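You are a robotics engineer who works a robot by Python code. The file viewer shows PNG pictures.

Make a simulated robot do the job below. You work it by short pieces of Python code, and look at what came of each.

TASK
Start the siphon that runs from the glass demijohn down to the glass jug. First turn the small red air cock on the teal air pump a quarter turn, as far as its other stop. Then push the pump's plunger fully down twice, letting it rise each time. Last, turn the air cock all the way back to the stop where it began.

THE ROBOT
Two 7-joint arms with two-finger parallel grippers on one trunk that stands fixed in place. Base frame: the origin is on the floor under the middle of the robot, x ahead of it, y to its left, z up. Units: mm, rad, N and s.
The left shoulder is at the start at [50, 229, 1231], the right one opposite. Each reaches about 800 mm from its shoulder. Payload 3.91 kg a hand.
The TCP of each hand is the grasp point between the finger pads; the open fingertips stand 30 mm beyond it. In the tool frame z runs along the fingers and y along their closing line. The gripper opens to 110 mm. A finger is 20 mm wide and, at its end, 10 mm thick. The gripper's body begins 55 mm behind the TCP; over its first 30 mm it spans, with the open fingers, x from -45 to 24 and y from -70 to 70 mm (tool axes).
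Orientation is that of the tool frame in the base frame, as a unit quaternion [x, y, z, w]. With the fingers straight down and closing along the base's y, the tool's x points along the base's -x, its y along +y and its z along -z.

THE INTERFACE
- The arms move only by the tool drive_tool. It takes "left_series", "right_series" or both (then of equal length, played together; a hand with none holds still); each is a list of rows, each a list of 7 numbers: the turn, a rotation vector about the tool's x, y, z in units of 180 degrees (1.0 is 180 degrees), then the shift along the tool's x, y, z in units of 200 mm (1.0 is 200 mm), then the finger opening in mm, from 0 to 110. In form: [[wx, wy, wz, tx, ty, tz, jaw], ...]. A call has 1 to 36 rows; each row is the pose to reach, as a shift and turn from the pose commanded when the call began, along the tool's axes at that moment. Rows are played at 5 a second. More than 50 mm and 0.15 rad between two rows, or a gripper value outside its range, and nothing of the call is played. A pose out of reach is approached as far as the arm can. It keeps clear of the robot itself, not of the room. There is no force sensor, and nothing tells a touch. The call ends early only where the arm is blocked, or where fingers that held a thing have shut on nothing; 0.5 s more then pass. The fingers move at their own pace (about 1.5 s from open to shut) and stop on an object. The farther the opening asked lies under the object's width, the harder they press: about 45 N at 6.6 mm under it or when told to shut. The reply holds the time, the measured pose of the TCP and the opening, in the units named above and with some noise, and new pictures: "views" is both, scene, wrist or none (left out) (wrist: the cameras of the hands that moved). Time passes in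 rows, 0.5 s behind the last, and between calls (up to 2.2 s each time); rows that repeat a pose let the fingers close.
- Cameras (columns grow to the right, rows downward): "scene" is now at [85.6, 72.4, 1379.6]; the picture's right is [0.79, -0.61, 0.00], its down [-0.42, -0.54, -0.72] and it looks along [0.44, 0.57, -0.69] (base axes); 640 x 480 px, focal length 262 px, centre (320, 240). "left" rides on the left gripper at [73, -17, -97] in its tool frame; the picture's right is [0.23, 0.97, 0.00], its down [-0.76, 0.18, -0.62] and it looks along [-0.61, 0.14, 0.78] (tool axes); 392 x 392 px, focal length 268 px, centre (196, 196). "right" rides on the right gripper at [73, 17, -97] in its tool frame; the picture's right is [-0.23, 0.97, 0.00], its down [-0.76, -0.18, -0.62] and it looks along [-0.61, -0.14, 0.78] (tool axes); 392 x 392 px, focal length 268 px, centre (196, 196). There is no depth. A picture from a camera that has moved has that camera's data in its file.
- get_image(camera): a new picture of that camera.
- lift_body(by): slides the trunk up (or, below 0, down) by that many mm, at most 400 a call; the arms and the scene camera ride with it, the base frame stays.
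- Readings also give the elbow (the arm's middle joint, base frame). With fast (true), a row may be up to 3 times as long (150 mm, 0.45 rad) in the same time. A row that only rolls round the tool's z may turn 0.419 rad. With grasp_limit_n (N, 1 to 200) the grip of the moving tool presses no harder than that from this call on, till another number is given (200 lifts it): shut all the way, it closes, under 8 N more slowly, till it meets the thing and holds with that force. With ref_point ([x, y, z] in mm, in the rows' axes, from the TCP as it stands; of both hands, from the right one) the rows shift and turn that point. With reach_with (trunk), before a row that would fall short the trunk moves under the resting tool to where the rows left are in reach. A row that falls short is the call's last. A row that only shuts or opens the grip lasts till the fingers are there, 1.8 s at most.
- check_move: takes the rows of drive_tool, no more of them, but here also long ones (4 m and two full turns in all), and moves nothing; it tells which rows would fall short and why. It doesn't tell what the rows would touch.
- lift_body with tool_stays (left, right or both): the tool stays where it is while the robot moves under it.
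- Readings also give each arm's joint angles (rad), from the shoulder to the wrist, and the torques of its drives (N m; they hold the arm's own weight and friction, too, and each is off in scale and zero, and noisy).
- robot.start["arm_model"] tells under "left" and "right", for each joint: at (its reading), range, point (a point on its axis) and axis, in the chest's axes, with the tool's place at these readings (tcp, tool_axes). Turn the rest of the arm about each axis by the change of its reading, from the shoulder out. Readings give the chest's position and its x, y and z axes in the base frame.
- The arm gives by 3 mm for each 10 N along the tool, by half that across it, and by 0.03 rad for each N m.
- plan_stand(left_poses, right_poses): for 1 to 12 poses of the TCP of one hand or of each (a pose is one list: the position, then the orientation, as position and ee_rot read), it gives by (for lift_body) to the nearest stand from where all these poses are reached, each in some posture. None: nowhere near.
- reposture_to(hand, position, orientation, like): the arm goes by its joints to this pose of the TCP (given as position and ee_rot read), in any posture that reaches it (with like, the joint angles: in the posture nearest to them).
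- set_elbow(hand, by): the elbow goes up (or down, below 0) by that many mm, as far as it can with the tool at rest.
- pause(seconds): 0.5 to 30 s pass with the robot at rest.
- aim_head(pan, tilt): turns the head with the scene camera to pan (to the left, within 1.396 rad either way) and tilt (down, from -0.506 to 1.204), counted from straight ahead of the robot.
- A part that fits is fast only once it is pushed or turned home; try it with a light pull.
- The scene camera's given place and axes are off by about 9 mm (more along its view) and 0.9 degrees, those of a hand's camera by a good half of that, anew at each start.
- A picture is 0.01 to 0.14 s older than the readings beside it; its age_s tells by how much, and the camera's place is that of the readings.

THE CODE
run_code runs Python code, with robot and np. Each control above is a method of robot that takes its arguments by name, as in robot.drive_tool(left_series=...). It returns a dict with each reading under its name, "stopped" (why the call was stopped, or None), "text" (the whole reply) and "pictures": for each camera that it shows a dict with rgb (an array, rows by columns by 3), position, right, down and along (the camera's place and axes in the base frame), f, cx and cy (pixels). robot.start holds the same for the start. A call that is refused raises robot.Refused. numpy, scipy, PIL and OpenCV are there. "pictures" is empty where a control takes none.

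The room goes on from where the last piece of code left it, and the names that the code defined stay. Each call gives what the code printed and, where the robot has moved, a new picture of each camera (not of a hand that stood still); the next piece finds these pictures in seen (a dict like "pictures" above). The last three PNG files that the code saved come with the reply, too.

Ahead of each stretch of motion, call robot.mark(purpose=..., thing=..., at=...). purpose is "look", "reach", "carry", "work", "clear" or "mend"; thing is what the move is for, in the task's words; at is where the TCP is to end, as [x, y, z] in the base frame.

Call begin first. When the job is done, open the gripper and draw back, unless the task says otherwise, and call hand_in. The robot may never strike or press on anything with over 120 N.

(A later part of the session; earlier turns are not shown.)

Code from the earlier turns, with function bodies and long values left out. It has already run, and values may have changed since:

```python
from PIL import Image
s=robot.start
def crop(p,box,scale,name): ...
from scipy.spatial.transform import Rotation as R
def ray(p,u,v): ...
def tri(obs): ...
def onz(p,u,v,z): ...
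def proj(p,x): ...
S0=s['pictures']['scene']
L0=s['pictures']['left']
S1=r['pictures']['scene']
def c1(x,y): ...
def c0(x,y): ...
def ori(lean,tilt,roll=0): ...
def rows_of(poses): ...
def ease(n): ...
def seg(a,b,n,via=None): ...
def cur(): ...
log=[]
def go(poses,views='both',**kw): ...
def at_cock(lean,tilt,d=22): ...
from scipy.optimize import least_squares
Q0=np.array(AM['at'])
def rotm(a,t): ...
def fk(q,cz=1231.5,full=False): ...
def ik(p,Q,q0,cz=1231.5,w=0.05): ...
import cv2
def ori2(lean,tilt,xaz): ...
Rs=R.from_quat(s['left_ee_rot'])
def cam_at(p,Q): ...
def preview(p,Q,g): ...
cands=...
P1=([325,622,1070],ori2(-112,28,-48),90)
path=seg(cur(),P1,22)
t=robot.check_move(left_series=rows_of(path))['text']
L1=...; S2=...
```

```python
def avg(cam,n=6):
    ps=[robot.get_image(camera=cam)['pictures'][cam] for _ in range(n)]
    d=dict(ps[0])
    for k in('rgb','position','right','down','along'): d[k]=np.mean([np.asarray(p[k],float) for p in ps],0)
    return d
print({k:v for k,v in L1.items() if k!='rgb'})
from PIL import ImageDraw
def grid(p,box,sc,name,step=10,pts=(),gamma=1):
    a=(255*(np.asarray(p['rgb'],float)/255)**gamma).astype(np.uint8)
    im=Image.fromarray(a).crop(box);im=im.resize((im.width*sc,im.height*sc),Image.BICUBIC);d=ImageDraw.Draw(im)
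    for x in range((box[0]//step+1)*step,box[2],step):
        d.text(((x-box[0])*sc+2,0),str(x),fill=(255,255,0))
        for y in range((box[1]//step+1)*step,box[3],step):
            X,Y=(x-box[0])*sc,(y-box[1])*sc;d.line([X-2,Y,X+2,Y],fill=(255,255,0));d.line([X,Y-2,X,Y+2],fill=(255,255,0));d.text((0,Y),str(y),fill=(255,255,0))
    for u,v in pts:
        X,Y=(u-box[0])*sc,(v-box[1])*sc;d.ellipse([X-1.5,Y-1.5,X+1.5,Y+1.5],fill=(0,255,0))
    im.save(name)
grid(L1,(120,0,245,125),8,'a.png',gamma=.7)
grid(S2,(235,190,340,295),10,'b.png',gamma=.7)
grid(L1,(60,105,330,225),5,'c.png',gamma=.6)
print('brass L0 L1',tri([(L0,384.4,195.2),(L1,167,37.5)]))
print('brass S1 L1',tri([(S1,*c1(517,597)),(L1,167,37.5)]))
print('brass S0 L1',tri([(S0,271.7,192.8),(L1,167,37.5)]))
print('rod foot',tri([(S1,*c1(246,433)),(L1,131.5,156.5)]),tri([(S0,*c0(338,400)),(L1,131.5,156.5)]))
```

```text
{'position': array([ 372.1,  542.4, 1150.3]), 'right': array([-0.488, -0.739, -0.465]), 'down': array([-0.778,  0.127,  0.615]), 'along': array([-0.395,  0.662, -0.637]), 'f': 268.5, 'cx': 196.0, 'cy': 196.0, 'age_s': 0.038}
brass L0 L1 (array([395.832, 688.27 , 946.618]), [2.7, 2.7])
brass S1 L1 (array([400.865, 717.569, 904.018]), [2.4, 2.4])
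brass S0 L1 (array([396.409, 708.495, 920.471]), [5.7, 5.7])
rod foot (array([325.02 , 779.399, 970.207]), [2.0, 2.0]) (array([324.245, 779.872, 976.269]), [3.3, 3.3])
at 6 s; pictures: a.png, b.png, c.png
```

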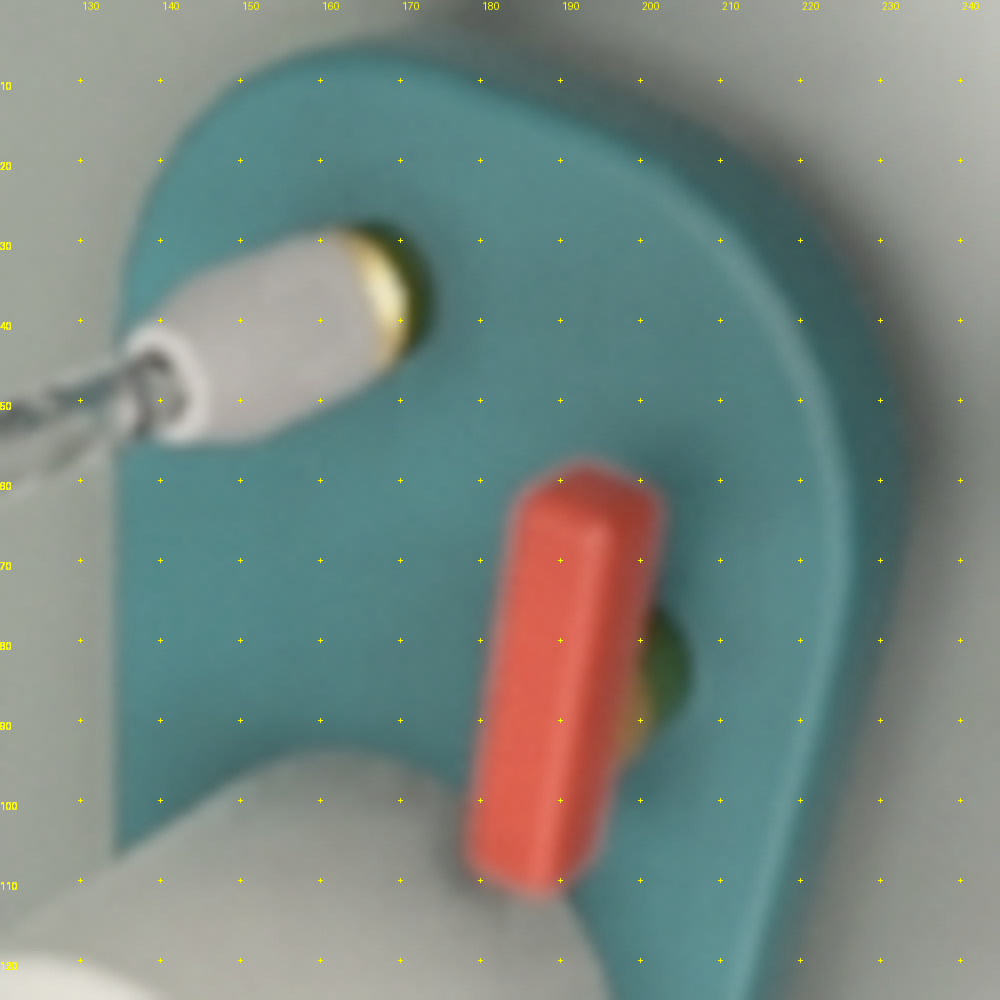

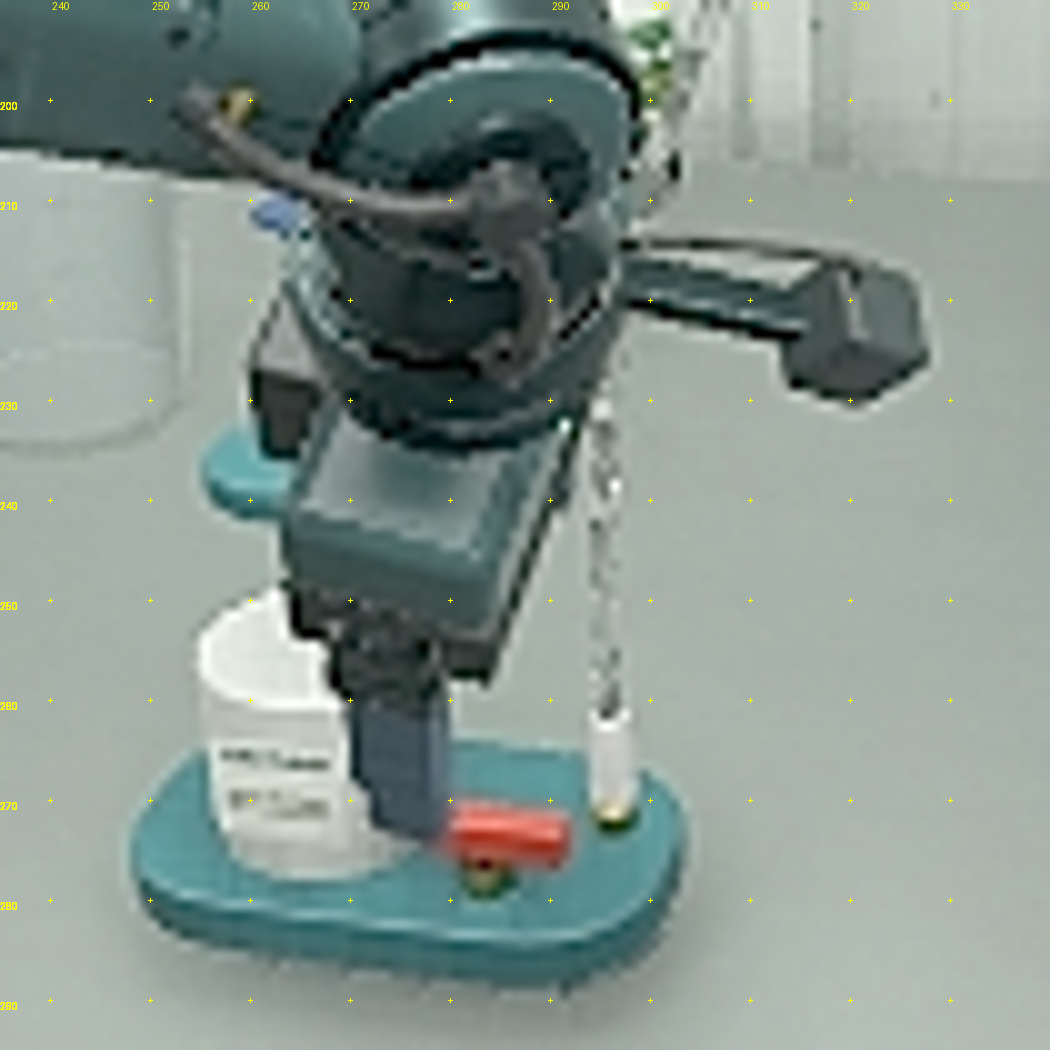

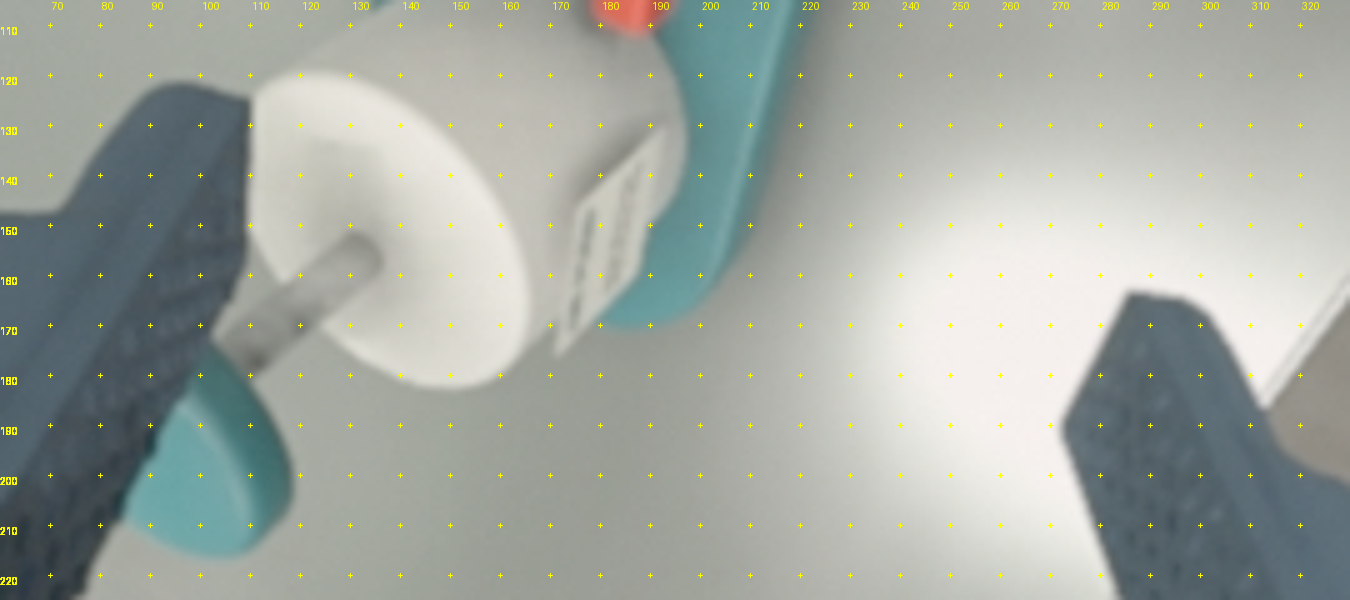

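```python
grid(L0,(50,100,340,215),4,'a.png',gamma=.6)
grid(S1,(280,170,440,335),6,'b.png',gamma=.6)
grid(S0,(235,30,410,220),5,'c.png',gamma=.6)
# compare the two scene pictures for far features
g0=cv2.cvtColor(np.asarray(S0['rgb']).astype(np.uint8),cv2.COLOR_RGB2GRAY);g1=cv2.cvtColor(np.asarray(S1['rgb']).astype(np.uint8),cv2.COLOR_RGB2GRAY)
sf=cv2.SIFT_create(contrastThreshold=0.02);k0,d0=sf.detectAndCompute(g0,None);k1,d1=sf.detectAndCompute(g1,None)
ms=[m for m,n in cv2.BFMatcher().knnMatch(d0,d1,k=2) if m.distance<0.7*n.distance]
M01=np.array([[*k0[m.queryIdx].pt,*k1[m.trainIdx].pt] for m in ms])+0.25
print(len(M01))
for m in M01[::4]:
    x,e=tri([(S0,*m[:2]),(S1,*m[2:])]);print(m.round(1),x.round(),(proj(S0,x)-m[:2]).round(1))
```

```text
64
[ 13.2 146.2  99.2 274.8] [  54.  213. 1339.] [-0.2  0. ]
[ 51.4  80.1 122.1 165.7] [ -11. 1447. 1157.] [-0.3  0. ]
[ 71.4 108.4 131.9 187.4] [  -0. 1396. 1077.] [-0.3  0. ]
[119.5 136.  165.8 211.9] [  91. 1090. 1054.] [-0.5  0.1]
[230.  177.3 259.3 255.7] [ 240.  584. 1090.] [ 0.2 -0.1]
[234.7 161.8 264.6 241.6] [ 267.  611. 1106.] [-0.1  0. ]
[259.9 198.8 284.4 277. ] [ 284.  551. 1034.] [-0.  0.]
[347.1 350.9 368.4 458.5] [342. 275. 647.] [ 0.5 -0.3]
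[367.9 164.8 401.5 287.2] [ 186.  159. 1312.] [-0.  0.]
[403.1 310.8 435.3 415.9] [392. 192. 913.] [ 0.6 -0.1]
[449.3 200.6 478.6 292.4] [ 520.  241. 1099.] [ 0.3 -0.1]
[478.   62.3 493.1 157.9] [1306.  646. 1180.] [ 0.6 -0.3]
[532.8 133.4 556.2 222.8] [1218.  337. 1024.] [-0.2  0. ]
[546.8  68.  560.2 166. ] [1242.  399. 1203.] [-0.1  0. ]
[556.2  81.5 571.9 177.6] [1258.  360. 1170.] [-0.2  0.1]
[576.2  26.2 585.1 129.4] [1656.  486. 1284.] [ 1.7 -1.1]
at 6 s; pictures: a.png, b.png, c.png
```

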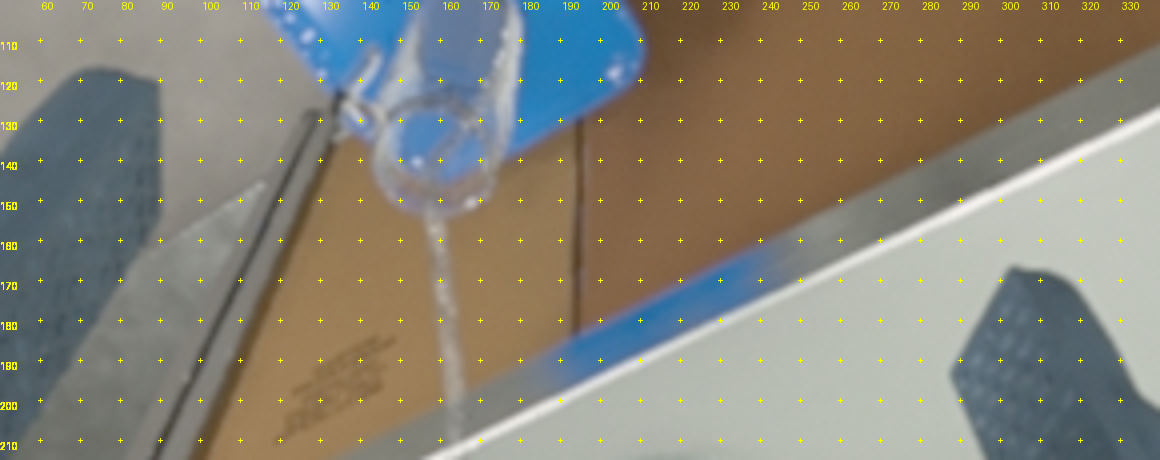

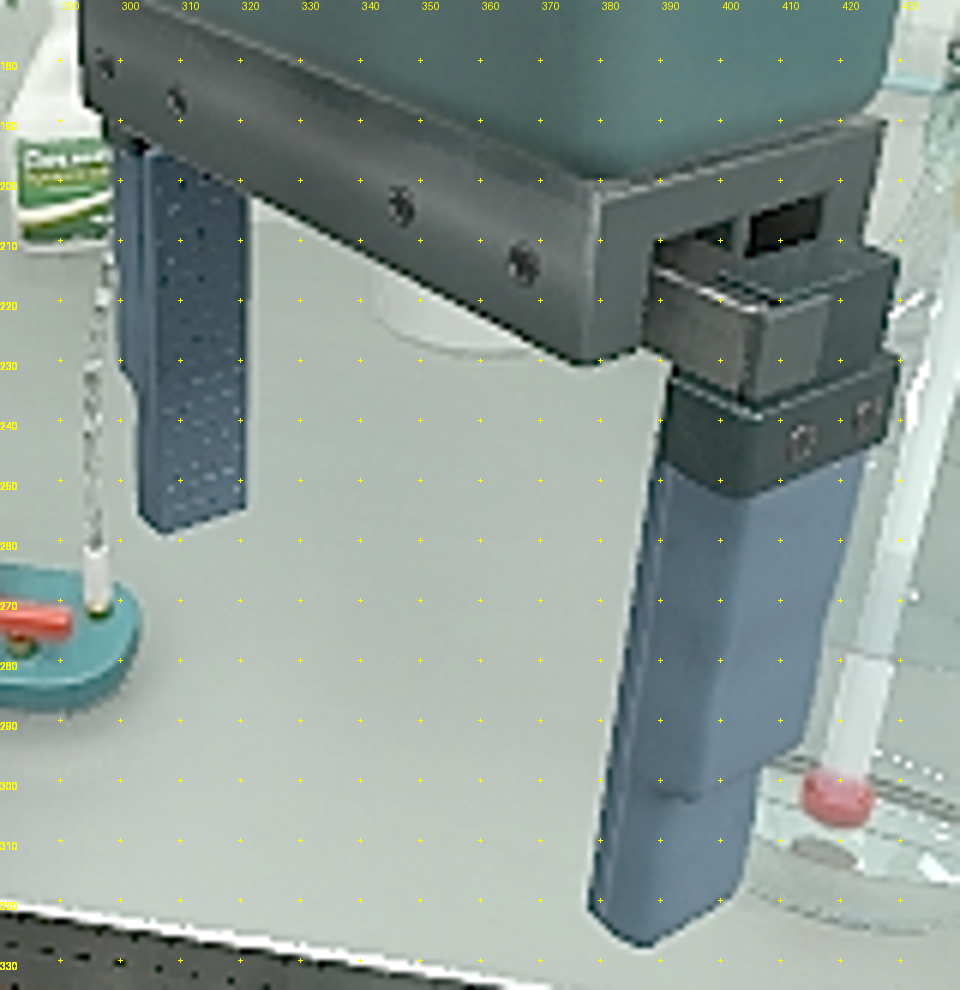

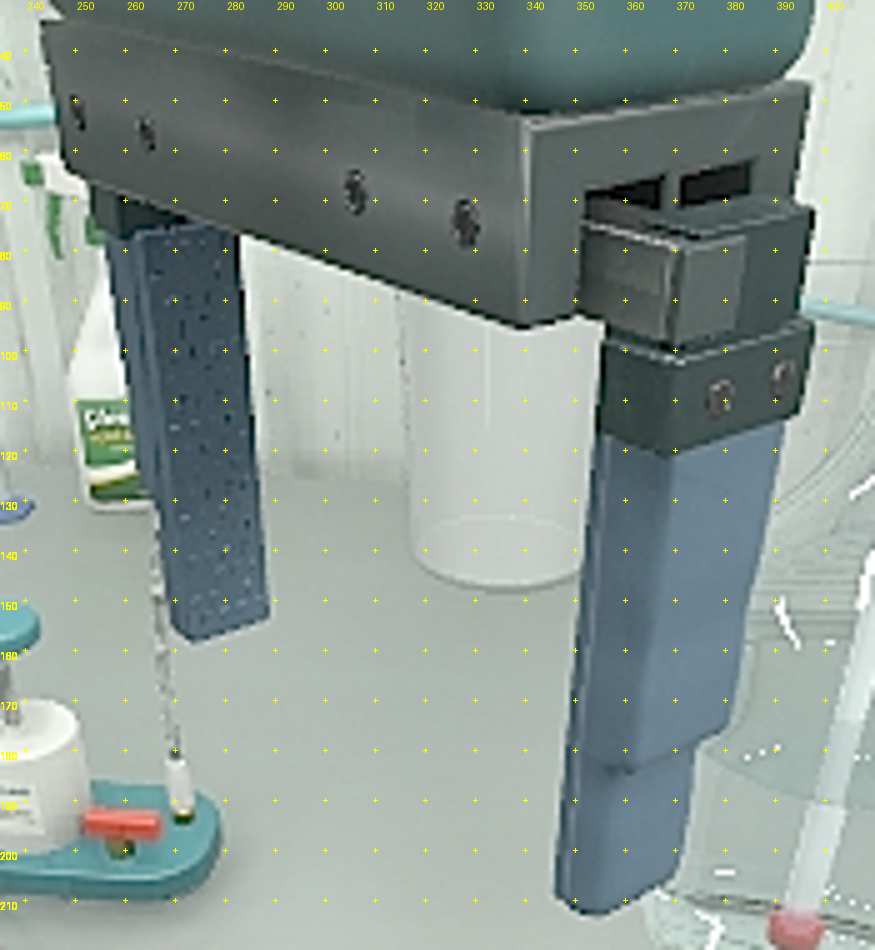

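```python
def corr(p,e):
    B=np.c_[p['right'],p['down'],p['along']];B2=B@R.from_rotvec(e[3:6]).as_matrix()
    d=dict(p);d.update(position=np.array(p['position'])+B@e[:3],right=B2[:,0],down=B2[:,1],along=B2[:,2],k=e[6],f=p['f']*(1+e[7]));return d
def proj(p,x):
    d=np.array(x,float)-p['position'];z=d@p['along'];a,b=d@p['right']/z,d@p['down']/z;m=1+p.get('k',0)*(a*a+b*b)
    return np.array([p['cx']+p['f']*a*m,p['cy']+p['f']*b*m]).T
def ray(p,u,v):
    a0,b0=(u-p['cx'])/p['f'],(v-p['cy'])/p['f'];a,b=a0,b0
    for _ in range(8): m=1+p.get('k',0)*(a*a+b*b);a,b=a0/m,b0/m
    d=np.array(p['along'])+np.array(p['right'])*a+np.array(p['down'])*b
    return np.array(p['position'],float),d/np.linalg.norm(d)
T0=(np.array(s['left_position']),Rs);T1=(np.array(log[0]['left_position']),R.from_quat(log[0]['left_ee_rot']))
V={'S0':(S0,0,T0),'S1':(S1,0,T0),'S2':(S2,0,T1),'L0':(L0,1,T0),'L1':(L1,1,T1)}
fing=[('L0',(10,-55,30),(89.8,120)),('L0',(-10,-55,30),(90.3,152)),('L0',(10,55,30),(302.8,166.2)),('L0',(-10,55,30),(287.3,193)),
('L1',(10,-45,30),(110.3,124.8)),('L1',(-10,-45,30),(110,156)),('L1',(10,45,30),(285.5,163)),('L1',(-10,45,30),(272,190.5)),
('S1',(10,55,30),(307,259.2)),('S1',(-10,55,30),(321,254.5)),('S1',(10,-55,30),(378,321.5)),
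('S0',(10,55,30),(273.5,158.5)),('S0',(-10,55,30),(289,153.3)),('S0',(10,-55,30),(345.8,209.5))]
toolpts={'sc1':([24,25,-62],[('S0',264.5,56.7),('S1',309.5,187),('L0',334,315.5)]),'sc2':([24,-25,-62],[('S0',306.2,68.4),('S1',347,204.2),('L0',97.5,283.5)])}
wpts={'brass':([398,715,908],[('L1',167,36.3),('S1',296.5,271.8),('S0',271.7,193.3),('L0',384.3,195.7)]),
'sleeve':([398,715,945],[('L1',138.5,48),('S1',296,261.7),('S0',270,182)]),
'rod':([324,775,975],[('L1',132,155.7),('S1',266.4,253.6),('S0',237.7,174.8)]),
'hend':([368,695,935],[('L1',194.5,66.5),('S1',290.5,272.5),('S0',265.8,194.3),('L0',389.8,185.5)]),
'cane':([630,420,900],[('L0',219,236),('S1',419.7,303),('S0',394.2,215.8)])}
def ridge(p,a,b,n=10):
    g=np.asarray(p['rgb'],float).mean(2);out=[]
    for u in np.linspace(a[0],b[0],n).astype(int):
        v=int(a[1]+(b[1]-a[1])*(u-a[0])/(b[0]-a[0]));c=g[v-5:v+6,u];i=np.clip(np.argmax(c),1,9)
        out.append((u+.5,v-5+i+.5+0.5*(c[i-1]-c[i+1])/(c[i-1]-2*c[i]+c[i+1]-1e-6)))
    return out
edge={'L0':ridge(L0,(100,241),(386,107)),'L1':ridge(L1,(325,172),(388,87),5)+ridge(L1,(256,264),(278,235),3),'S1':ridge(S1,(262,318),(620,376)),'S0':ridge(S0,(262,241),(560,266))}
def BA(verbose=True):
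    names=list(toolpts)+list(wpts)
    x0=np.r_[np.zeros(16),[600,895,0.77],np.concatenate([np.array({**toolpts,**wpts}[n][0],float) for n in names])]
    def res(x,pr=False):
        E=[x[:8],x[8:16]];cs={k:corr(v[0],E[v[1]]) for k,v in V.items()};o=[E[0]/[5,5,8,.01,.01,.01,.05,.01],E[1]/[3,3,5,.006,.006,.006,.05,.01]]
        for v,pt,uv in fing:
            T=V[v][2];e=proj(cs[v],T[0]+T[1].apply(pt))-uv;o.append(e/1.5)
            if pr:print(v,pt,e.round(1))
        for i,n in enumerate(names):
            X=x[19+3*i:22+3*i];es=[]
            for v,a,b in {**toolpts,**wpts}[n][1]:
                T=V[v][2];e=proj(cs[v],T[0]+T[1].apply(X) if n in toolpts else X)-(a,b);o.append(e/(.5 if v[0]=='S' else .8));es.append((v,e.round(1).tolist()))
            if pr:print(n,X.round(1),es)
        nn=np.array([np.cos(x[18]),np.sin(x[18]),0]);A=nn*x[16]+[0,0,x[17]];D=np.array([-nn[1],nn[0],0])
        for v,ps in edge.items():
            N=np.cross(A-cs[v]['position'],D);N/=np.linalg.norm(N);e=np.array([265*ray(cs[v],*q)[1]@N for q in ps]);o.append(e/1.0)
            if pr:print(v,e.round(1))
        return np.concatenate(o)
    o=least_squares(res,x0,x_scale='jac',loss='soft_l1');res(o.x,verbose)
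    sd=np.sqrt(np.diag(np.linalg.inv(o.jac.T@o.jac)))
    print('scene',o.x[:8],'hand',o.x[8:16],'edge',o.x[16:19]);print('sd',sd[16:].round(1))
    return o.x[:8],o.x[8:16],{n:o.x[19+3*i:22+3*i] for i,n in enumerate(names)}
ES,EL,W=BA()
```

```text
L0 (10, -55, 30) [-0.7 -0. ]
L0 (-10, -55, 30) [-0.7  3.6]
L0 (10, 55, 30) [-1.6 -1. ]
L0 (-10, 55, 30) [-2.1  0.9]
L1 (10, -45, 30) [ 2.2 -2.8]
L1 (-10, -45, 30) [0.9 1.5]
L1 (10, 45, 30) [ 2.  -3.1]
L1 (-10, 45, 30) [ 0.2 -1. ]
S1 (10, 55, 30) [0.3 0.5]
S1 (-10, 55, 30) [1.3 0.1]
S1 (10, -55, 30) [-0.3 -0.3]
S0 (10, 55, 30) [0.4 0.1]
S0 (-10, 55, 30) [0.9 0. ]
S0 (10, -55, 30) [-0.5 -1.8]
sc1 [ 22.5  26.6 -62.2] [('S0', [0.0, 0.1]), ('S1', [0.0, -0.4]), ('L0', [-0.0, -0.1])]
sc2 [ 23.1 -24.8 -62.3] [('S0', [-0.1, -0.0]), ('S1', [0.0, 0.3]), ('L0', [-0.0, 0.2])]
brass [401.1 701.7 927.7] [('L1', [-0.1, 0.1]), ('S1', [0.1, -0.0]), ('S0', [0.2, -0.2]), ('L0', [0.1, -1.2])]
sleeve [402.3 706.  962.6] [('L1', [0.1, -0.1]), ('S1', [-0.2, -0.2]), ('S0', [0.0, 0.1])]
rod [330.9 757.3 988.7] [('L1', [0.2, -0.2]), ('S1', [-0.2, -0.2]), ('S0', [-0.0, -0.1])]
hend [369.1 676.6 949.3] [('L1', [-0.1, 0.2]), ('S1', [0.3, 0.9]), ('S0', [-0.0, 0.0]), ('L0', [0.1, 0.8])]
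cane [611.7 408.7 918.9] [('L0', [-0.3, 0.9]), ('S1', [0.0, -0.1]), ('S0', [-0.3, 0.3])]
L0 [-0.1 -0.1  0.1 -0.  -0.1  0.1  0.3  0.2 -0.1 -0.2]
L1 [ 0.3  0.2  0.1 -0.1 -0.1 -0.2 -0.3 -0. ]
S1 [ 0.1 -0.   0.3  0.4 -0.1  0.  -0.   0.   0.2  0.1]
S0 [ 0.  -0.2 -0.1  0.2 -0.1 -0.3 -0.1 -0.3 -0.1 -0.1]
scene [-0.359 -3.007 26.261  0.007  0.008  0.004  0.002  0.001] hand [-1.511 -2.036  5.786 -0.001 -0.004 -0.006 -0.021  0.002] edge [602.588 900.66    0.785]
sd [ 1.2  2.4  0.   1.5  1.8  1.   0.9  0.6  0.8  1.3  3.8  4.9  1.3  4.4
  4.8  1.   3.7  3.1  0.7  2.8  3.9 11.6  6.6 10.9]
at 6 s; pictures: none, as the robot has not moved
```

```python
cL1=corr(L1,EL);cS1=corr(S1,ES);cS0=corr(S0,ES);cS2=corr(S2,ES)
zb=925
print('brass',onz(cL1,167,36.3,zb),onz(cS1,296.5,271.8,zb))
print('stem edge L1',[onz(cL1,*q,zb) for q in[(201.5,75.5),(205,79),(206.8,85),(205,90)]])
print('stem S',onz(cS1,283.7,278.3,zb),onz(cS0,259.4,200,zb),onz(cS1,281,278.3,zb),onz(cS1,286.4,278.3,zb))
for z in (948,952,956):
    a,b,c,d=[onz(cL1,*q,z) for q in[(184.3,61.5),(195.5,65.5),(188.5,112.5),(178,108.5)]]
    print(z,'centre',(a+b+c+d)/4,'len',np.linalg.norm(a+b-c-d)/2,'w',np.linalg.norm(a+d-b-c)/2,'az',np.degrees(np.arctan2(*(a+b-c-d)[[1,0]])),'scene',onz(cS1,284.8,271.4,z))
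a,b=onz(cL1,134.3,60,zb),onz(cL1,134.3,105,zb);print('back edge az',np.degrees(np.arctan2(*(a-b)[[1,0]])))
a,b=onz(cL1,223,80,zb),onz(cL1,211.5,123,zb);print('front edge az',np.degrees(np.arctan2(*(a-b)[[1,0]])),a,b)
print('barrel rim',[ (onz(cL1,*q,988.7)-W['rod']).round(1) for q in[(122,119.5),(150,133),(166,165),(150,183),(110,152)]])
for z in(1035,1040,1045,1050): print('cap',onz(cS1,*c1(227,274),z),onz(cS0,*c0(299,220),z),[np.linalg.norm((onz(cL1,*q,z)-W['rod'])[:2]).round(1) for q in[(97,186),(107,199),(111,210),(100,216),(85,209)]])
print('cap dia',np.linalg.norm(onz(cS1,*c1(145,284),1043)-onz(cS1,*c1(309,274),1043)))
# tube, assumed in the upright plane from the fitting to the bung
A=W['sleeve'];B=np.array([600,405,0]);D=(B-A)*[1,1,0];D/=np.linalg.norm(D);N=np.array([-D[1],D[0],0])
tube=[]
for q in[(296,261),(295.3,245),(295.5,230),(297.5,215),(303,196),(314,174),(332,151),(355,131),(380,117),(405,114),(430,121),(448,138),(454,154)]:
    o,d=ray(cS2,*q);x=o+d*((A-o)@N)/(d@N);tube.append(x);print(x.round(),proj(cL1,x).round())
grid(S2,(280,100,480,280),5,'a.png',pts=[proj(cS2,x) for x in tube])
```

```text
brass [401.42  703.528 925.   ] [402.484 705.338 925.   ]
stem edge L1 [array([359.469, 690.098, 925.   ]), array([355.441, 688.464, 925.   ]), array([350.161, 689.59 , 925.   ]), array([346.973, 693.728, 925.   ])]
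stem S [354.443 696.792 925.   ] [355.511 696.428 925.   ] [347.704 701.195 925.   ] [361.182 692.389 925.   ]
948 centre [357.542 694.603 948.   ] len 42.59948632039231 w 10.716278310635003 az -43.73267550193969 scene [359.649 696.721 948.   ]
952 centre [357.836 691.624 952.   ] len 41.739183114285055 w 10.499861414927905 az -43.732675501939674 scene [357.304 691.444 952.   ]
956 centre [358.131 688.645 956.   ] len 40.878879908177765 w 10.283444519220879 az -43.73267550193961 scene [354.958 686.167 956.   ]
back edge az -44.31858598927542
front edge az -45.186905285664295 [347.689 672.622 925.   ] [316.141 704.376 925.   ]
barrel rim [array([ 32.5, -17. ,  -0. ]), array([ 12.4, -38.1,  -0. ]), array([-19.1, -33.4,  -0. ]), array([-32.5,   1.6,  -0. ]), array([11.4, 27.3, -0. ])]
cap [ 340.613  784.033 1035.   ] [ 341.883  786.289 1035.   ] [np.float64(4.4), np.float64(16.5), np.float64(30.0), np.float64(49.8), np.float64(58.6)]
cap [ 337.237  774.631 1040.   ] [ 338.176  775.685 1040.   ] [np.float64(5.6), np.float64(14.3), np.float64(24.7), np.float64(39.5), np.float64(46.5)]
cap [ 333.861  765.23  1045.   ] [ 334.47  765.08 1045.  ] [np.float64(15.4), np.float64(18.4), np.float64(23.1), np.float64(30.1), np.float64(34.5)]
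cap [ 330.485  755.828 1050.   ] [ 330.763  754.476 1050.   ] [np.float64(25.2), np.float64(25.9), np.float64(26.1), np.float64(23.0), np.float64(22.8)]
cap dia 52.433099738953885
[403. 705. 965.] [137.  48.]
[ 403.  705. 1020.] [85. 70.]
[ 405.  703. 1070.] [16. 94.]
[ 409.  695. 1117.] [-94. 123.]
[ 419.  680. 1173.] [-400.  178.]
[ 437.  653. 1234.] [-10260.   1303.]
[ 462.  614. 1291.] [679. 116.]
[ 491.  571. 1336.] [482. 150.]
[ 518.  529. 1364.] [401. 174.]
[ 545.  489. 1370.] [353. 201.]
[ 571.  449. 1359.] [316. 231.]
[ 592.  418. 1331.] [287. 265.]
[ 601.  404. 1302.] [270. 290.]
at 6 s; pictures: a.png
```

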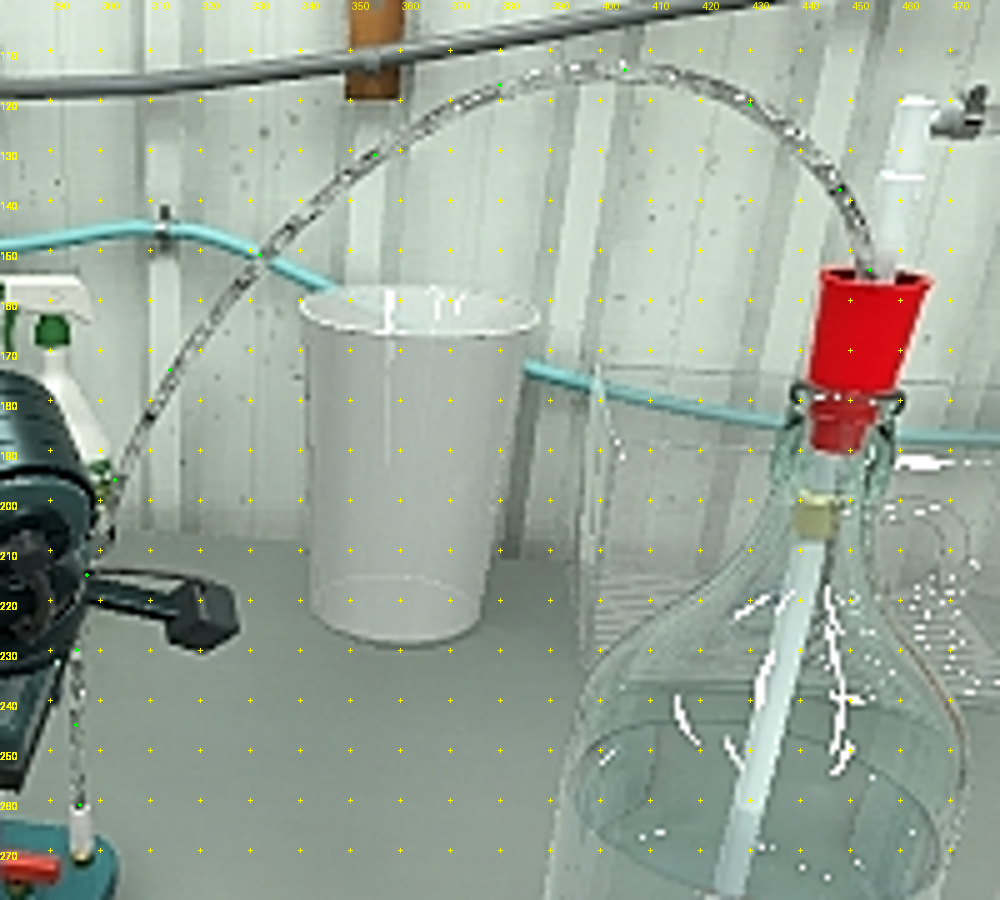

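```python
G=dict(C=np.array([355,696.5,945.]),az=-44.5,B=np.array([331,756.]),zb=925,zt=989,zc=1050)
tube=np.array(tube)
def obst(cap_down=0):
    th=np.linspace(0,2*np.pi,60,endpoint=False)
    def cyl(c,r,zs): return np.array([[c[0]+r*np.cos(a),c[1]+r*np.sin(a),z] for a in th for z in zs])
    tb=np.concatenate([np.linspace(a,b,15) for a,b in zip(tube[:-1],tube[1:])])
    return {'tube':(tb,4.5),'sleeve':(np.linspace([*tube[0][:2],G['zb']],tube[0],10),8.5),'barrel':(cyl(G['B'],35,np.linspace(G['zb'],G['zt'],12)),0),'cap':(cyl(G['B'],26,[G['zc']-11-cap_down,G['zc']-cap_down]),0)}
OB=obst()
def boxes(g):
    h=g/2
    return {'tip':([-10,-h-10,12],[10,h+10,30]),'fing':([-12,-h-14,-55],[12,h+14,12]),'body':([-24,-57,-98],[24,57,-55]),'plug':([-46,-30,-115],[-20,30,-72]),'wrist':([-36,-36,-225],[36,36,-90]),'cam':([58,-40,-128],[102,4,-84]),'brk':([25,-25,-122],[75,0,-100])}
def clear(p,Q,g,skip=()):
    best=(1e9,)
    for on,(X,rad) in OB.items():
        Y=Q.inv().apply(X-np.array(p))
        for bn,(lo,hi) in boxes(g).items():
            if (on,bn) in skip: continue
            d=np.linalg.norm(np.maximum(0,np.maximum(np.array(lo)-Y,Y-np.array(hi))),axis=1).min()-rad
            if d<best[0]: best=(round(float(d),1),on,bn)
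    return best
def hdir(a): return np.array([np.cos(np.radians(a)),np.sin(np.radians(a)),0])
def grip_pose(rel,tilt,ang=0,uo=9,d=23,g=26):
    Q=ori2(G['az']+rel+ang,tilt,G['az']+ang);return (G['C']+uo*hdir(G['az']+ang)-Q.apply([0,0,d]),Q,g)
for rel,tilt in[(0,50),(-10,45),(-20,45),(-20,40),(-30,40),(-30,35),(-45,35),(-45,30),(-60,35),(-75,30)]:
    ps=[grip_pose(rel,tilt,a) for a in np.linspace(0,-95,8)]
    cl=[clear(*p,skip=[(o,b) for o in OB for b in('tip','fing')]) for p in ps]
    print(rel,tilt,'incl',np.degrees(np.arcsin(ps[0][1].apply([0,1,0])[2])).round(),'body',min(cl),np.argmin([c[0] for c in cl]),'all',min(clear(*p) for p in ps))
    print('    ',robot.check_move(left_series=rows_of(ps))['text'][:170])
    q=np.array(log[-1]['left_joint angles']);qs=[]
    for p in ps: q,e=ik(p[0],p[1],q);qs.append(q)
    print('    ',qs[0].round(2),qs[4].round(2),qs[-1].round(2))
```

```text
0 50 incl 0.0 body (20.2, 'tube', 'plug') 0 all (4.2, 'sleeve', 'fing')
     every row is in reach
     [ 1.03  1.06 -1.17  0.86 -2.45  1.83 -1.02] [ 0.81  1.58 -1.3   1.69 -2.57  1.24 -1.2 ] [ 0.94  1.85 -1.62  1.74 -2.85  0.43 -1.42]
-10 45 incl -10.0 body (13.2, 'tube', 'body') 0 all (4.9, 'sleeve', 'fing')
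     every row is in reach
     [ 0.89  1.18 -1.02  1.1  -2.44  1.76 -0.84] [ 0.67  1.68 -1.2   1.72 -2.49  1.02 -1.09] [ 0.55  1.88 -1.34  1.66 -2.66  0.16 -1.36]
-20 45 incl -19.0 body (12.4, 'tube', 'body') 0 all (6.1, 'sleeve', 'fing')
     every row is in reach
     [ 0.78  1.26 -0.96  1.27 -2.45  1.69 -0.67] [ 0.56  1.76 -1.17  1.75 -2.52  0.82 -0.91] [ 0.49  1.89 -1.33  1.58 -2.76 -0.05 -1.14]
-20 40 incl -16.0 body (5.5, 'tube', 'body') 0 all (5.5, 'barrel', 'fing')
     every row is in reach
     [ 0.76  1.29 -0.91  1.26 -2.37  1.65 -0.73] [ 0.56  1.76 -1.13  1.7  -2.34  0.8  -1.1 ] [-0.04  1.97 -0.99  1.55 -2.33 -0.15 -1.41]
-30 40 incl -23.0 body (12.9, 'tube', 'body') 0 all (4.3, 'barrel', 'fing')
     every row is in reach
     [ 0.66  1.37 -0.88  1.39 -2.37  1.55 -0.59] [ 0.48  1.82 -1.13  1.7  -2.33  0.6  -1.  ] [-0.11  1.96 -0.98  1.45 -2.47 -0.34 -1.18]
-30 35 incl -19.0 body (6.9, 'tube', 'body') 0 all (4.3, 'barrel', 'fing')
     every row is in reach
     [ 0.68  1.39 -0.88  1.36 -2.27  1.51 -0.67] [ 0.52  1.8  -1.11  1.65 -2.1   0.63 -1.28] [ 1.27  1.83 -1.74  1.43 -1.13  0.55 -2.99]
-45 35 incl -26.0 body (1.8, 'cap', 'plug') 7 all (1.8, 'cap', 'plug')
     every row is in reach
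     [ 0.54  1.52 -0.85  1.5  -2.23  1.3  -0.53] [ 0.41  1.86 -1.11  1.61 -1.83  0.38 -1.43] [ 2.51  2.03 -2.33  1.29 -1.57  1.12 -2.99]
-45 30 incl -22.0 body (0.0, 'cap', 'plug') 7 all (0.0, 'cap', 'plug')
     every row is in reach
     [ 0.55  1.52 -0.83  1.45 -2.12  1.29 -0.64] [ 0.51  1.82 -1.12  1.55 -1.64  0.52 -1.68] [ 2.51  1.96 -2.37  1.26 -1.57  1.15 -2.99]
-60 35 incl -31.0 body (0.0, 'cap', 'plug') 7 all (0.0, 'barrel', 'fing')
     every row is in reach
     [ 0.44  1.64 -0.87  1.58 -2.19  1.05 -0.42] [ 0.58  1.85 -1.26  1.52 -1.21  0.33 -2.06] [ 2.7   2.02 -2.4   1.18 -1.57  1.29 -2.99]
-75 30 incl -29.0 body (0.0, 'barrel', 'body') 5 all (0.0, 'barrel', 'fing')
     left hand would fall short: row 8 (row 8: joint 3, 7 at its end (1 is at the shoulder); short by 5.0 mm and 0.192 rad; another posture of the arm reaches the last pose; w
     [ 0.43  1.73 -0.92  1.56 -1.97  0.83 -0.56] [ 0.78  1.78 -1.35  1.36 -0.95  0.6  -2.4 ] [ 2.86  1.94 -2.56  1.07 -1.58  1.44 -2.99]
at 6 s; pictures: scene
```

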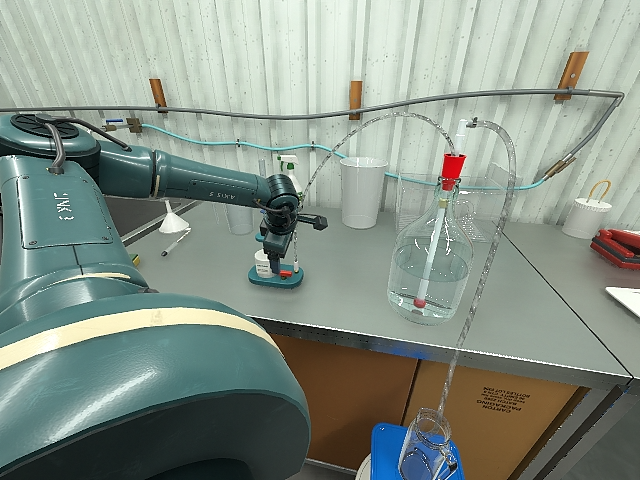

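```python
P2=grip_pose(0,48,0,uo=9,d=23+45,g=32)
path=seg(cur(),P2,12,via=[385,625,1035])
print(P2[0],[clear(*p) for p in path])
t=robot.check_move(left_series=rows_of(path+[grip_pose(0,48,a) for a in np.linspace(0,-95,12)]))['text'];print(t)
if 'every row' in t and min(clear(*p) for p in path)[0]>6:
    robot.mark(purpose="reach",thing="red air cock",at=list(map(float,P2[0])))
    r=go(path)
    L2=r['pictures']['left'];S3=r['pictures']['scene'];T2=(np.array(r['left_position']),R.from_quat(r['left_ee_rot']))
    grid(L2,(70,40,290,260),5,'a.png',gamma=.7,pts=[proj(corr(L2,EL),x) for x in [G['C'],W['brass'],W['sleeve'],W['rod'],W['hend']]])
```

```text
[397.463 654.772 990.501] [(43.5, 'tube', 'tip'), (40.1, 'tube', 'tip'), (36.0, 'tube', 'tip'), (31.8, 'tube', 'tip'), (28.0, 'tube', 'tip'), (24.8, 'tube', 'tip'), (21.5, 'tube', 'tip'), (18.4, 'tube', 'tip'), (15.4, 'tube', 'tip'), (12.9, 'tube', 'tip'), (10.8, 'tube', 'tip'), (9.0, 'sleeve', 'tip')]
every row is in reach
t 9.0 stopped None pos [399.3, 654.8, 990.3] err [ 1.837  0.028 -0.201] rot err [ 0.004 -0.008 -0.   ] grip 31.1
  q [1.028, 1.014, -0.986, 0.904, -2.569, 1.944, -1.066] tau [8.76, 5.88, 5.49, 2.18, -0.75, 0.55, 0.09] elbow [206.4, 484.7, 1149.3] chest [0.3, -0.1, 1231.2]
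at 9 s; pictures: scene, left, a.png
```

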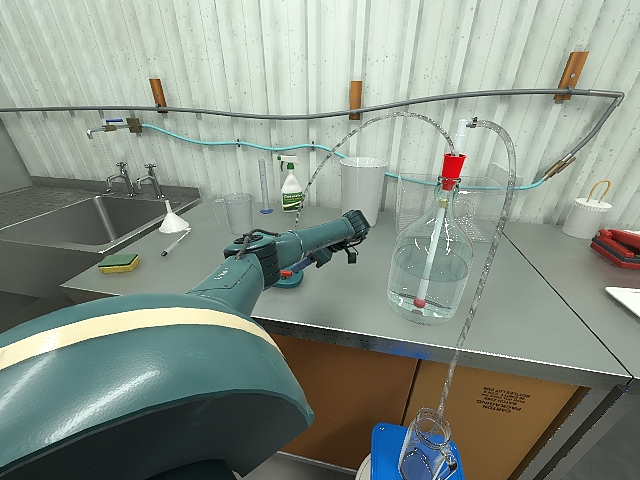

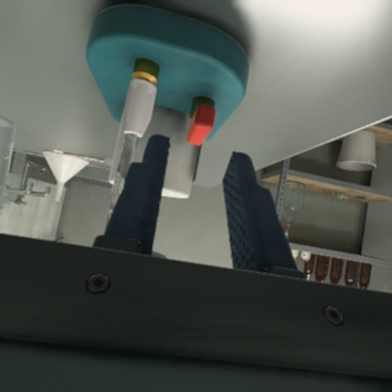

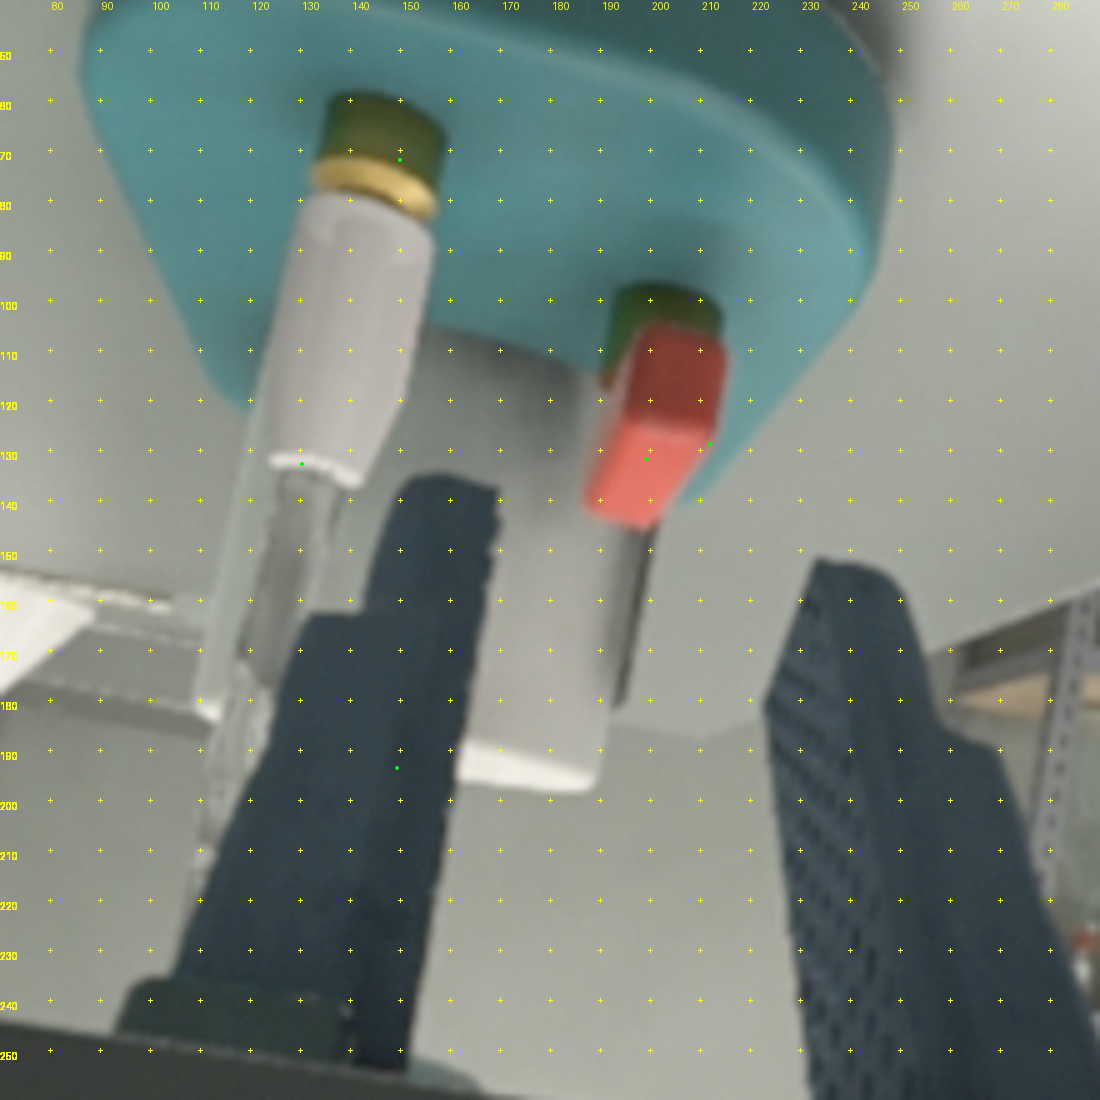

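```python
V['L2']=(L2,1,T2)
fing+=[('L2',(10,-15.5,30),(169.8,137.7)),('L2',(10,15.5,30),(233,151.3)),('L2',(-10,15.5,30),(222.8,181))]
wpts['brass'][1].append(('L2',147.6,63.8));wpts['sleeve'][1].append(('L2',133.3,134))
wpts['hend'][1].append(('L2',211.5,126.5))
wpts['h_ob']=([375,683,948],[('L1',184,61),('L2',194.3,123.3)]);wpts['h_of']=([368,676,948],[('L1',196,65.5),('L2',213,127.3)])
wpts['h_if']=([338,705,948],[('L1',188.5,113),('L2',200,146.5)]);wpts['h_ib']=([345,712,948],[('L1',177.7,108.5),('L2',186.3,143)])
wpts['h_obl']=([375,683,936],[('L1',192,56.5),('L2',198.5,103.5)]);wpts['h_ofl']=([368,676,936],[('L1',203.7,61),('L2',216.5,107.8)])
ES,EL,W=BA()
cL1=corr(L1,EL);cL2=corr(L2,EL);cS1=corr(S1,ES);cS0=corr(S0,ES);zb=W['brass'][2]
print('stem L2',onz(cL2,204,101.8,zb),onz(cL2,193,99.5,zb),onz(cL2,215,104,zb),onz(cL2,204.5,96.7,zb))
print('stem L1',[onz(cL1,*q,zb) for q in[(201.5,75.5),(205,79),(206.8,85),(205,90)]])
print('stem S',onz(cS1,283.7,278.3,zb),onz(cS0,259.4,200,zb))
hc=(W['h_ob']+W['h_of']+W['h_ib']+W['h_if'])/4;hd=W['h_ob']+W['h_of']-W['h_ib']-W['h_if']
print('handle',hc,np.linalg.norm(hd)/2,np.degrees(np.arctan2(hd[1],hd[0])))
for k in('L0','L1','L2'): print(V[k][2][1].inv().apply(V[k][0]['position']-V[k][2][0]))
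for i in range(3):
    r_=robot.get_image(camera='left');print(r_['pictures']['left']['position'],r_.get('left_position'))
```

```text
L0 (10, -55, 30) [-0.9  1.1]
L0 (-10, -55, 30) [-0.8  4.6]
L0 (10, 55, 30) [-2.5  0.1]
L0 (-10, 55, 30) [-3.   1.8]
L1 (10, -45, 30) [ 2.  -1.6]
L1 (-10, -45, 30) [0.7 2.5]
L1 (10, 45, 30) [ 1. -2.]
L1 (-10, 45, 30) [-0.7 -0. ]
S1 (10, 55, 30) [0.4 0.2]
S1 (-10, 55, 30) [ 1.4 -0.2]
S1 (10, -55, 30) [-0.2 -0.5]
S0 (10, 55, 30) [ 0.5 -0.2]
S0 (-10, 55, 30) [ 1.  -0.2]
S0 (10, -55, 30) [-0.3 -1.9]
L2 (10, -15.5, 30) [ 3.6 -3.4]
L2 (10, 15.5, 30) [ 0.8 -3.9]
L2 (-10, 15.5, 30) [-0.4 -2. ]
sc1 [ 22.2  27.5 -61.8] [('S0', [-0.0, 0.2]), ('S1', [-0.0, -0.3]), ('L0', [-0.1, 0.0])]
sc2 [ 23.3 -24.7 -62.3] [('S0', [-0.1, -0.1]), ('S1', [0.0, 0.4]), ('L0', [0.0, 0.1])]
brass [402.  704.3 922.5] [('L1', [0.4, -0.3]), ('S1', [0.0, 0.3]), ('S0', [0.2, 0.2]), ('L0', [0.1, -1.5]), ('L2', [-0.6, 0.4])]
sleeve [401.8 704.1 962.7] [('L1', [1.5, 0.1]), ('S1', [-0.1, -0.4]), ('S0', [0.2, -0.2]), ('L2', [-0.3, 0.0])]
rod [331.2 758.5 986.8] [('L1', [0.4, -0.5]), ('S1', [-0.3, -0.4]), ('S0', [-0.1, -0.3])]
hend [369.5 676.9 947.3] [('L1', [0.4, 0.2]), ('S1', [0.4, 0.8]), ('S0', [0.0, -0.0]), ('L0', [0.2, 1.0]), ('L2', [-0.2, 0.1])]
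cane [616.1 410.6 913.6] [('L0', [-0.4, 1.1]), ('S1', [-0.0, -0.1]), ('S0', [-0.3, 0.4])]
h_ob [377.4 683.3 948. ] [('L1', [-0.2, 0.0]), ('L2', [0.2, -0.1])]
h_of [369.9 675.2 948. ] [('L1', [-0.2, 0.0]), ('L2', [0.1, -0.1])]
h_if [339.4 705.1 949.1] [('L1', [-1.3, 0.1]), ('L2', [0.7, -0.2])]
h_ib [346.7 712.8 948.9] [('L1', [-0.4, 0.0]), ('L2', [0.3, -0.1])]
h_obl [377.4 682.8 936.1] [('L1', [-0.7, 0.1]), ('L2', [0.4, -0.1])]
h_ofl [369.9 675.  936.1] [('L1', [-1.0, 0.1]), ('L2', [0.5, -0.2])]
L0 [-0.1 -0.1  0.1 -0.1 -0.1  0.1  0.3  0.2 -0.  -0.1]
L1 [ 0.2  0.1  0.  -0.   0.  -0.2 -0.3 -0.1]
S1 [ 0.1 -0.   0.3  0.3 -0.1  0.  -0.   0.   0.2  0.1]
S0 [ 0.1 -0.2 -0.1  0.2 -0.1 -0.3 -0.1 -0.3 -0.2 -0.1]
scene [-0.705 -3.482 26.124  0.004  0.009  0.004  0.003  0.001] hand [-1.222 -2.279  5.071  0.001 -0.004 -0.007 -0.008  0.001] edge [602.689 898.765   0.786]
sd [ 1.2  1.7  0.   1.5  1.7  1.   0.9  0.5  0.8  0.7  1.   0.8  0.7  0.9
  0.6  1.   3.1  2.4  0.7  0.7  0.6 12.3  6.9 11.2  0.7  0.8  0.7  0.7
  0.7  0.7  0.9  1.1  0.8  0.9  1.   0.8  0.7  0.8  0.7  0.8  0.8  0.7]
stem L2 [354.084 698.007 922.497] [358.985 703.884 922.497] [349.3   692.017 922.497] [360.399 693.326 922.497]
stem L1 [array([359.911, 691.045, 922.497]), array([355.853, 689.382, 922.497]), array([350.536, 690.501, 922.497]), array([347.33 , 694.667, 922.497])]
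stem S [354.728 697.445 922.497] [355.86  697.356 922.497]
handle [358.361 694.102 948.488] 42.59301240339969 -44.181325707504634
[ 74.327 -15.447 -97.821]
[ 72.224 -16.795 -97.345]
[ 71.069 -16.36  -97.049]
[ 496.   582.5 1002.9] None
[ 496.   582.5 1002.9] None
[ 496.   582.5 1002.9] None
at 9 s; pictures: none, as the robot has not moved
```

```python
Bt=R.from_matrix(np.array([V[k][2][1].inv().as_matrix()@np.c_[V[k][0]['right'],V[k][0]['down'],V[k][0]['along']] for k in('L0','L1','L2')])).mean()
def tcp_of(p):
    Q=R.from_matrix(np.c_[p['right'],p['down'],p['along']])*Bt.inv();return np.array(p['position'])-Q.apply([73,-17,-97]),Q
for k in('L0','L1','L2'):
    t=tcp_of(V[k][0]);print(t[0],V[k][2][0],(t[1]*V[k][2][1].inv()).as_rotvec())
print('cmd',P1[0],P2[0],(tcp_of(L1)[1]*P1[1].inv()).as_rotvec(),(tcp_of(L2)[1]*P2[1].inv()).as_rotvec())
for rr in (s,log[0],log[1]): print('fk',fk(np.array(rr['left_joint angles']))[0])
V={'S0':(S0,0,tcp_of(L0)),'S1':(S1,0,tcp_of(L0)),'S2':(S2,0,tcp_of(L1)),'L0':(L0,1,tcp_of(L0)),'L1':(L1,1,tcp_of(L1)),'L2':(L2,1,tcp_of(L2))}
ES,EL,W=BA()
cL1=corr(L1,EL);cL2=corr(L2,EL);cS1=corr(S1,ES);cS0=corr(S0,ES);zb=W['brass'][2]
print('stem L2',onz(cL2,204,101.8,zb),'S',onz(cS1,283.7,278.3,zb))
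hc=(W['h_ob']+W['h_of']+W['h_ib']+W['h_if'])/4;hd=W['h_ob']+W['h_of']-W['h_ib']-W['h_if']
print('handle',hc,np.linalg.norm(hd)/2,np.degrees(np.arctan2(hd[1],hd[0])))
t=tcp_of(L2);print('handle centre in tool',t[1].inv().apply(hc-t[0]),t[1].inv().apply(hd/np.linalg.norm(hd)))
```

```text
[ 229.633  267.322 1269.036] [ 230.8  265.8 1268.1] [ 0.    -0.002 -0.001]
[ 325.208  623.361 1071.094] [ 326.   623.3 1070.9] [-0.002 -0.001  0.001]
[398.054 655.357 991.698] [399.3 654.8 990.3] [-0.    -0.001 -0.001]
cmd [325, 622, 1070] [397.463 654.772 990.501] [ 0.004 -0.003  0.002] [ 0.004 -0.008 -0.002]
fk [ 230.379  266.661 1268.38 ]
fk [ 326.294  623.64  1070.282]
fk [398.311 655.183 990.512]
L0 (10, -55, 30) [ 0.4 -0.8]
L0 (-10, -55, 30) [0.2 3.1]
L0 (10, 55, 30) [ 0.3 -0.8]
L0 (-10, 55, 30) [-0.5  1.2]
L1 (10, -45, 30) [ 1.2 -1. ]
L1 (-10, -45, 30) [0. 3.]
L1 (10, 45, 30) [ 0.1 -1.4]
L1 (-10, 45, 30) [-1.5  0.5]
S1 (10, 55, 30) [0.1 0.1]
S1 (-10, 55, 30) [ 1.  -0.4]
S1 (10, -55, 30) [-0.8 -0.7]
S0 (10, 55, 30) [ 0.1 -0.3]
S0 (-10, 55, 30) [ 0.7 -0.3]
S0 (10, -55, 30) [-0.7 -1.7]
L2 (10, -15.5, 30) [ 2.3 -0.8]
L2 (10, 15.5, 30) [-1.  -1.4]
L2 (-10, 15.5, 30) [-2.  0.]
sc1 [ 23.1  25.  -62.5] [('S0', [0.0, -0.1]), ('S1', [0.1, -0.1]), ('L0', [0.0, -0.2])]
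sc2 [ 23.2 -25.  -62.6] [('S0', [-0.1, 0.0]), ('S1', [-0.1, 0.4]), ('L0', [-0.0, 0.3])]
brass [401.5 703.8 922.8] [('L1', [0.4, -0.3]), ('S1', [0.0, 0.5]), ('S0', [0.2, 0.2]), ('L0', [0.1, -1.5]), ('L2', [-0.6, 0.5])]
sleeve [401.3 703.6 963. ] [('L1', [1.4, 0.1]), ('S1', [-0.0, -0.3]), ('S0', [0.2, -0.2]), ('L2', [-0.3, 0.1])]
rod [330.6 757.5 987.4] [('L1', [0.4, -0.4]), ('S1', [-0.2, -0.3]), ('S0', [-0.1, -0.3])]
hend [368.9 676.4 947.6] [('L1', [0.3, 0.2]), ('S1', [0.4, 1.0]), ('S0', [0.0, 0.0]), ('L0', [0.2, 0.9]), ('L2', [-0.2, 0.1])]
cane [614.  410.  915.4] [('L0', [-0.4, 1.0]), ('S1', [-0.1, -0.1]), ('S0', [-0.2, 0.4])]
h_ob [376.8 682.8 948.3] [('L1', [-0.2, 0.0]), ('L2', [0.2, -0.1])]
h_of [369.3 674.7 948.3] [('L1', [-0.2, 0.0]), ('L2', [0.1, -0.1])]
h_if [338.9 704.6 949.4] [('L1', [-1.4, 0.1]), ('L2', [0.7, -0.2])]
h_ib [346.2 712.3 949.2] [('L1', [-0.4, 0.0]), ('L2', [0.3, -0.1])]
h_obl [376.8 682.3 936.4] [('L1', [-0.6, 0.1]), ('L2', [0.4, -0.1])]
h_ofl [369.3 674.5 936.4] [('L1', [-0.9, 0.1]), ('L2', [0.5, -0.2])]
L0 [ 0.1  0.1  0.2  0.  -0.1  0.1  0.3  0.1 -0.1 -0.2]
L1 [ 0.2  0.1  0.  -0.1 -0.1 -0.2 -0.2  0. ]
S1 [ 0.1 -0.   0.3  0.3 -0.1 -0.1 -0.2 -0.1  0.1 -0.1]
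S0 [ 0.1 -0.2 -0.1  0.2 -0.  -0.3 -0.  -0.3 -0.1 -0. ]
scene [-2.625 -5.031 25.305  0.002  0.011  0.004  0.     0.003] hand [-0.231 -1.735  4.99   0.001 -0.005 -0.008 -0.012  0.002] edge [602.233 899.64    0.786]
sd [ 1.2  1.7  0.   1.5  1.6  0.9  0.8  0.5  0.8  0.7  1.   0.8  0.6  0.9
  0.6  1.   3.1  2.3  0.6  0.7  0.6 12.   6.7 11.1  0.7  0.8  0.6  0.7
  0.7  0.6  0.9  1.1  0.8  0.9  1.   0.8  0.7  0.8  0.7  0.7  0.8  0.7]
stem L2 [353.543 697.54  922.781] S [354.487 697.65  922.781]
handle [357.792 693.587 948.794] 42.6048162414562 -44.2427713919782
handle centre in tool [-5.502  1.41  69.937] [ 0.689 -0.006 -0.725]
at 9 s; pictures: none, as the robot has not moved
```

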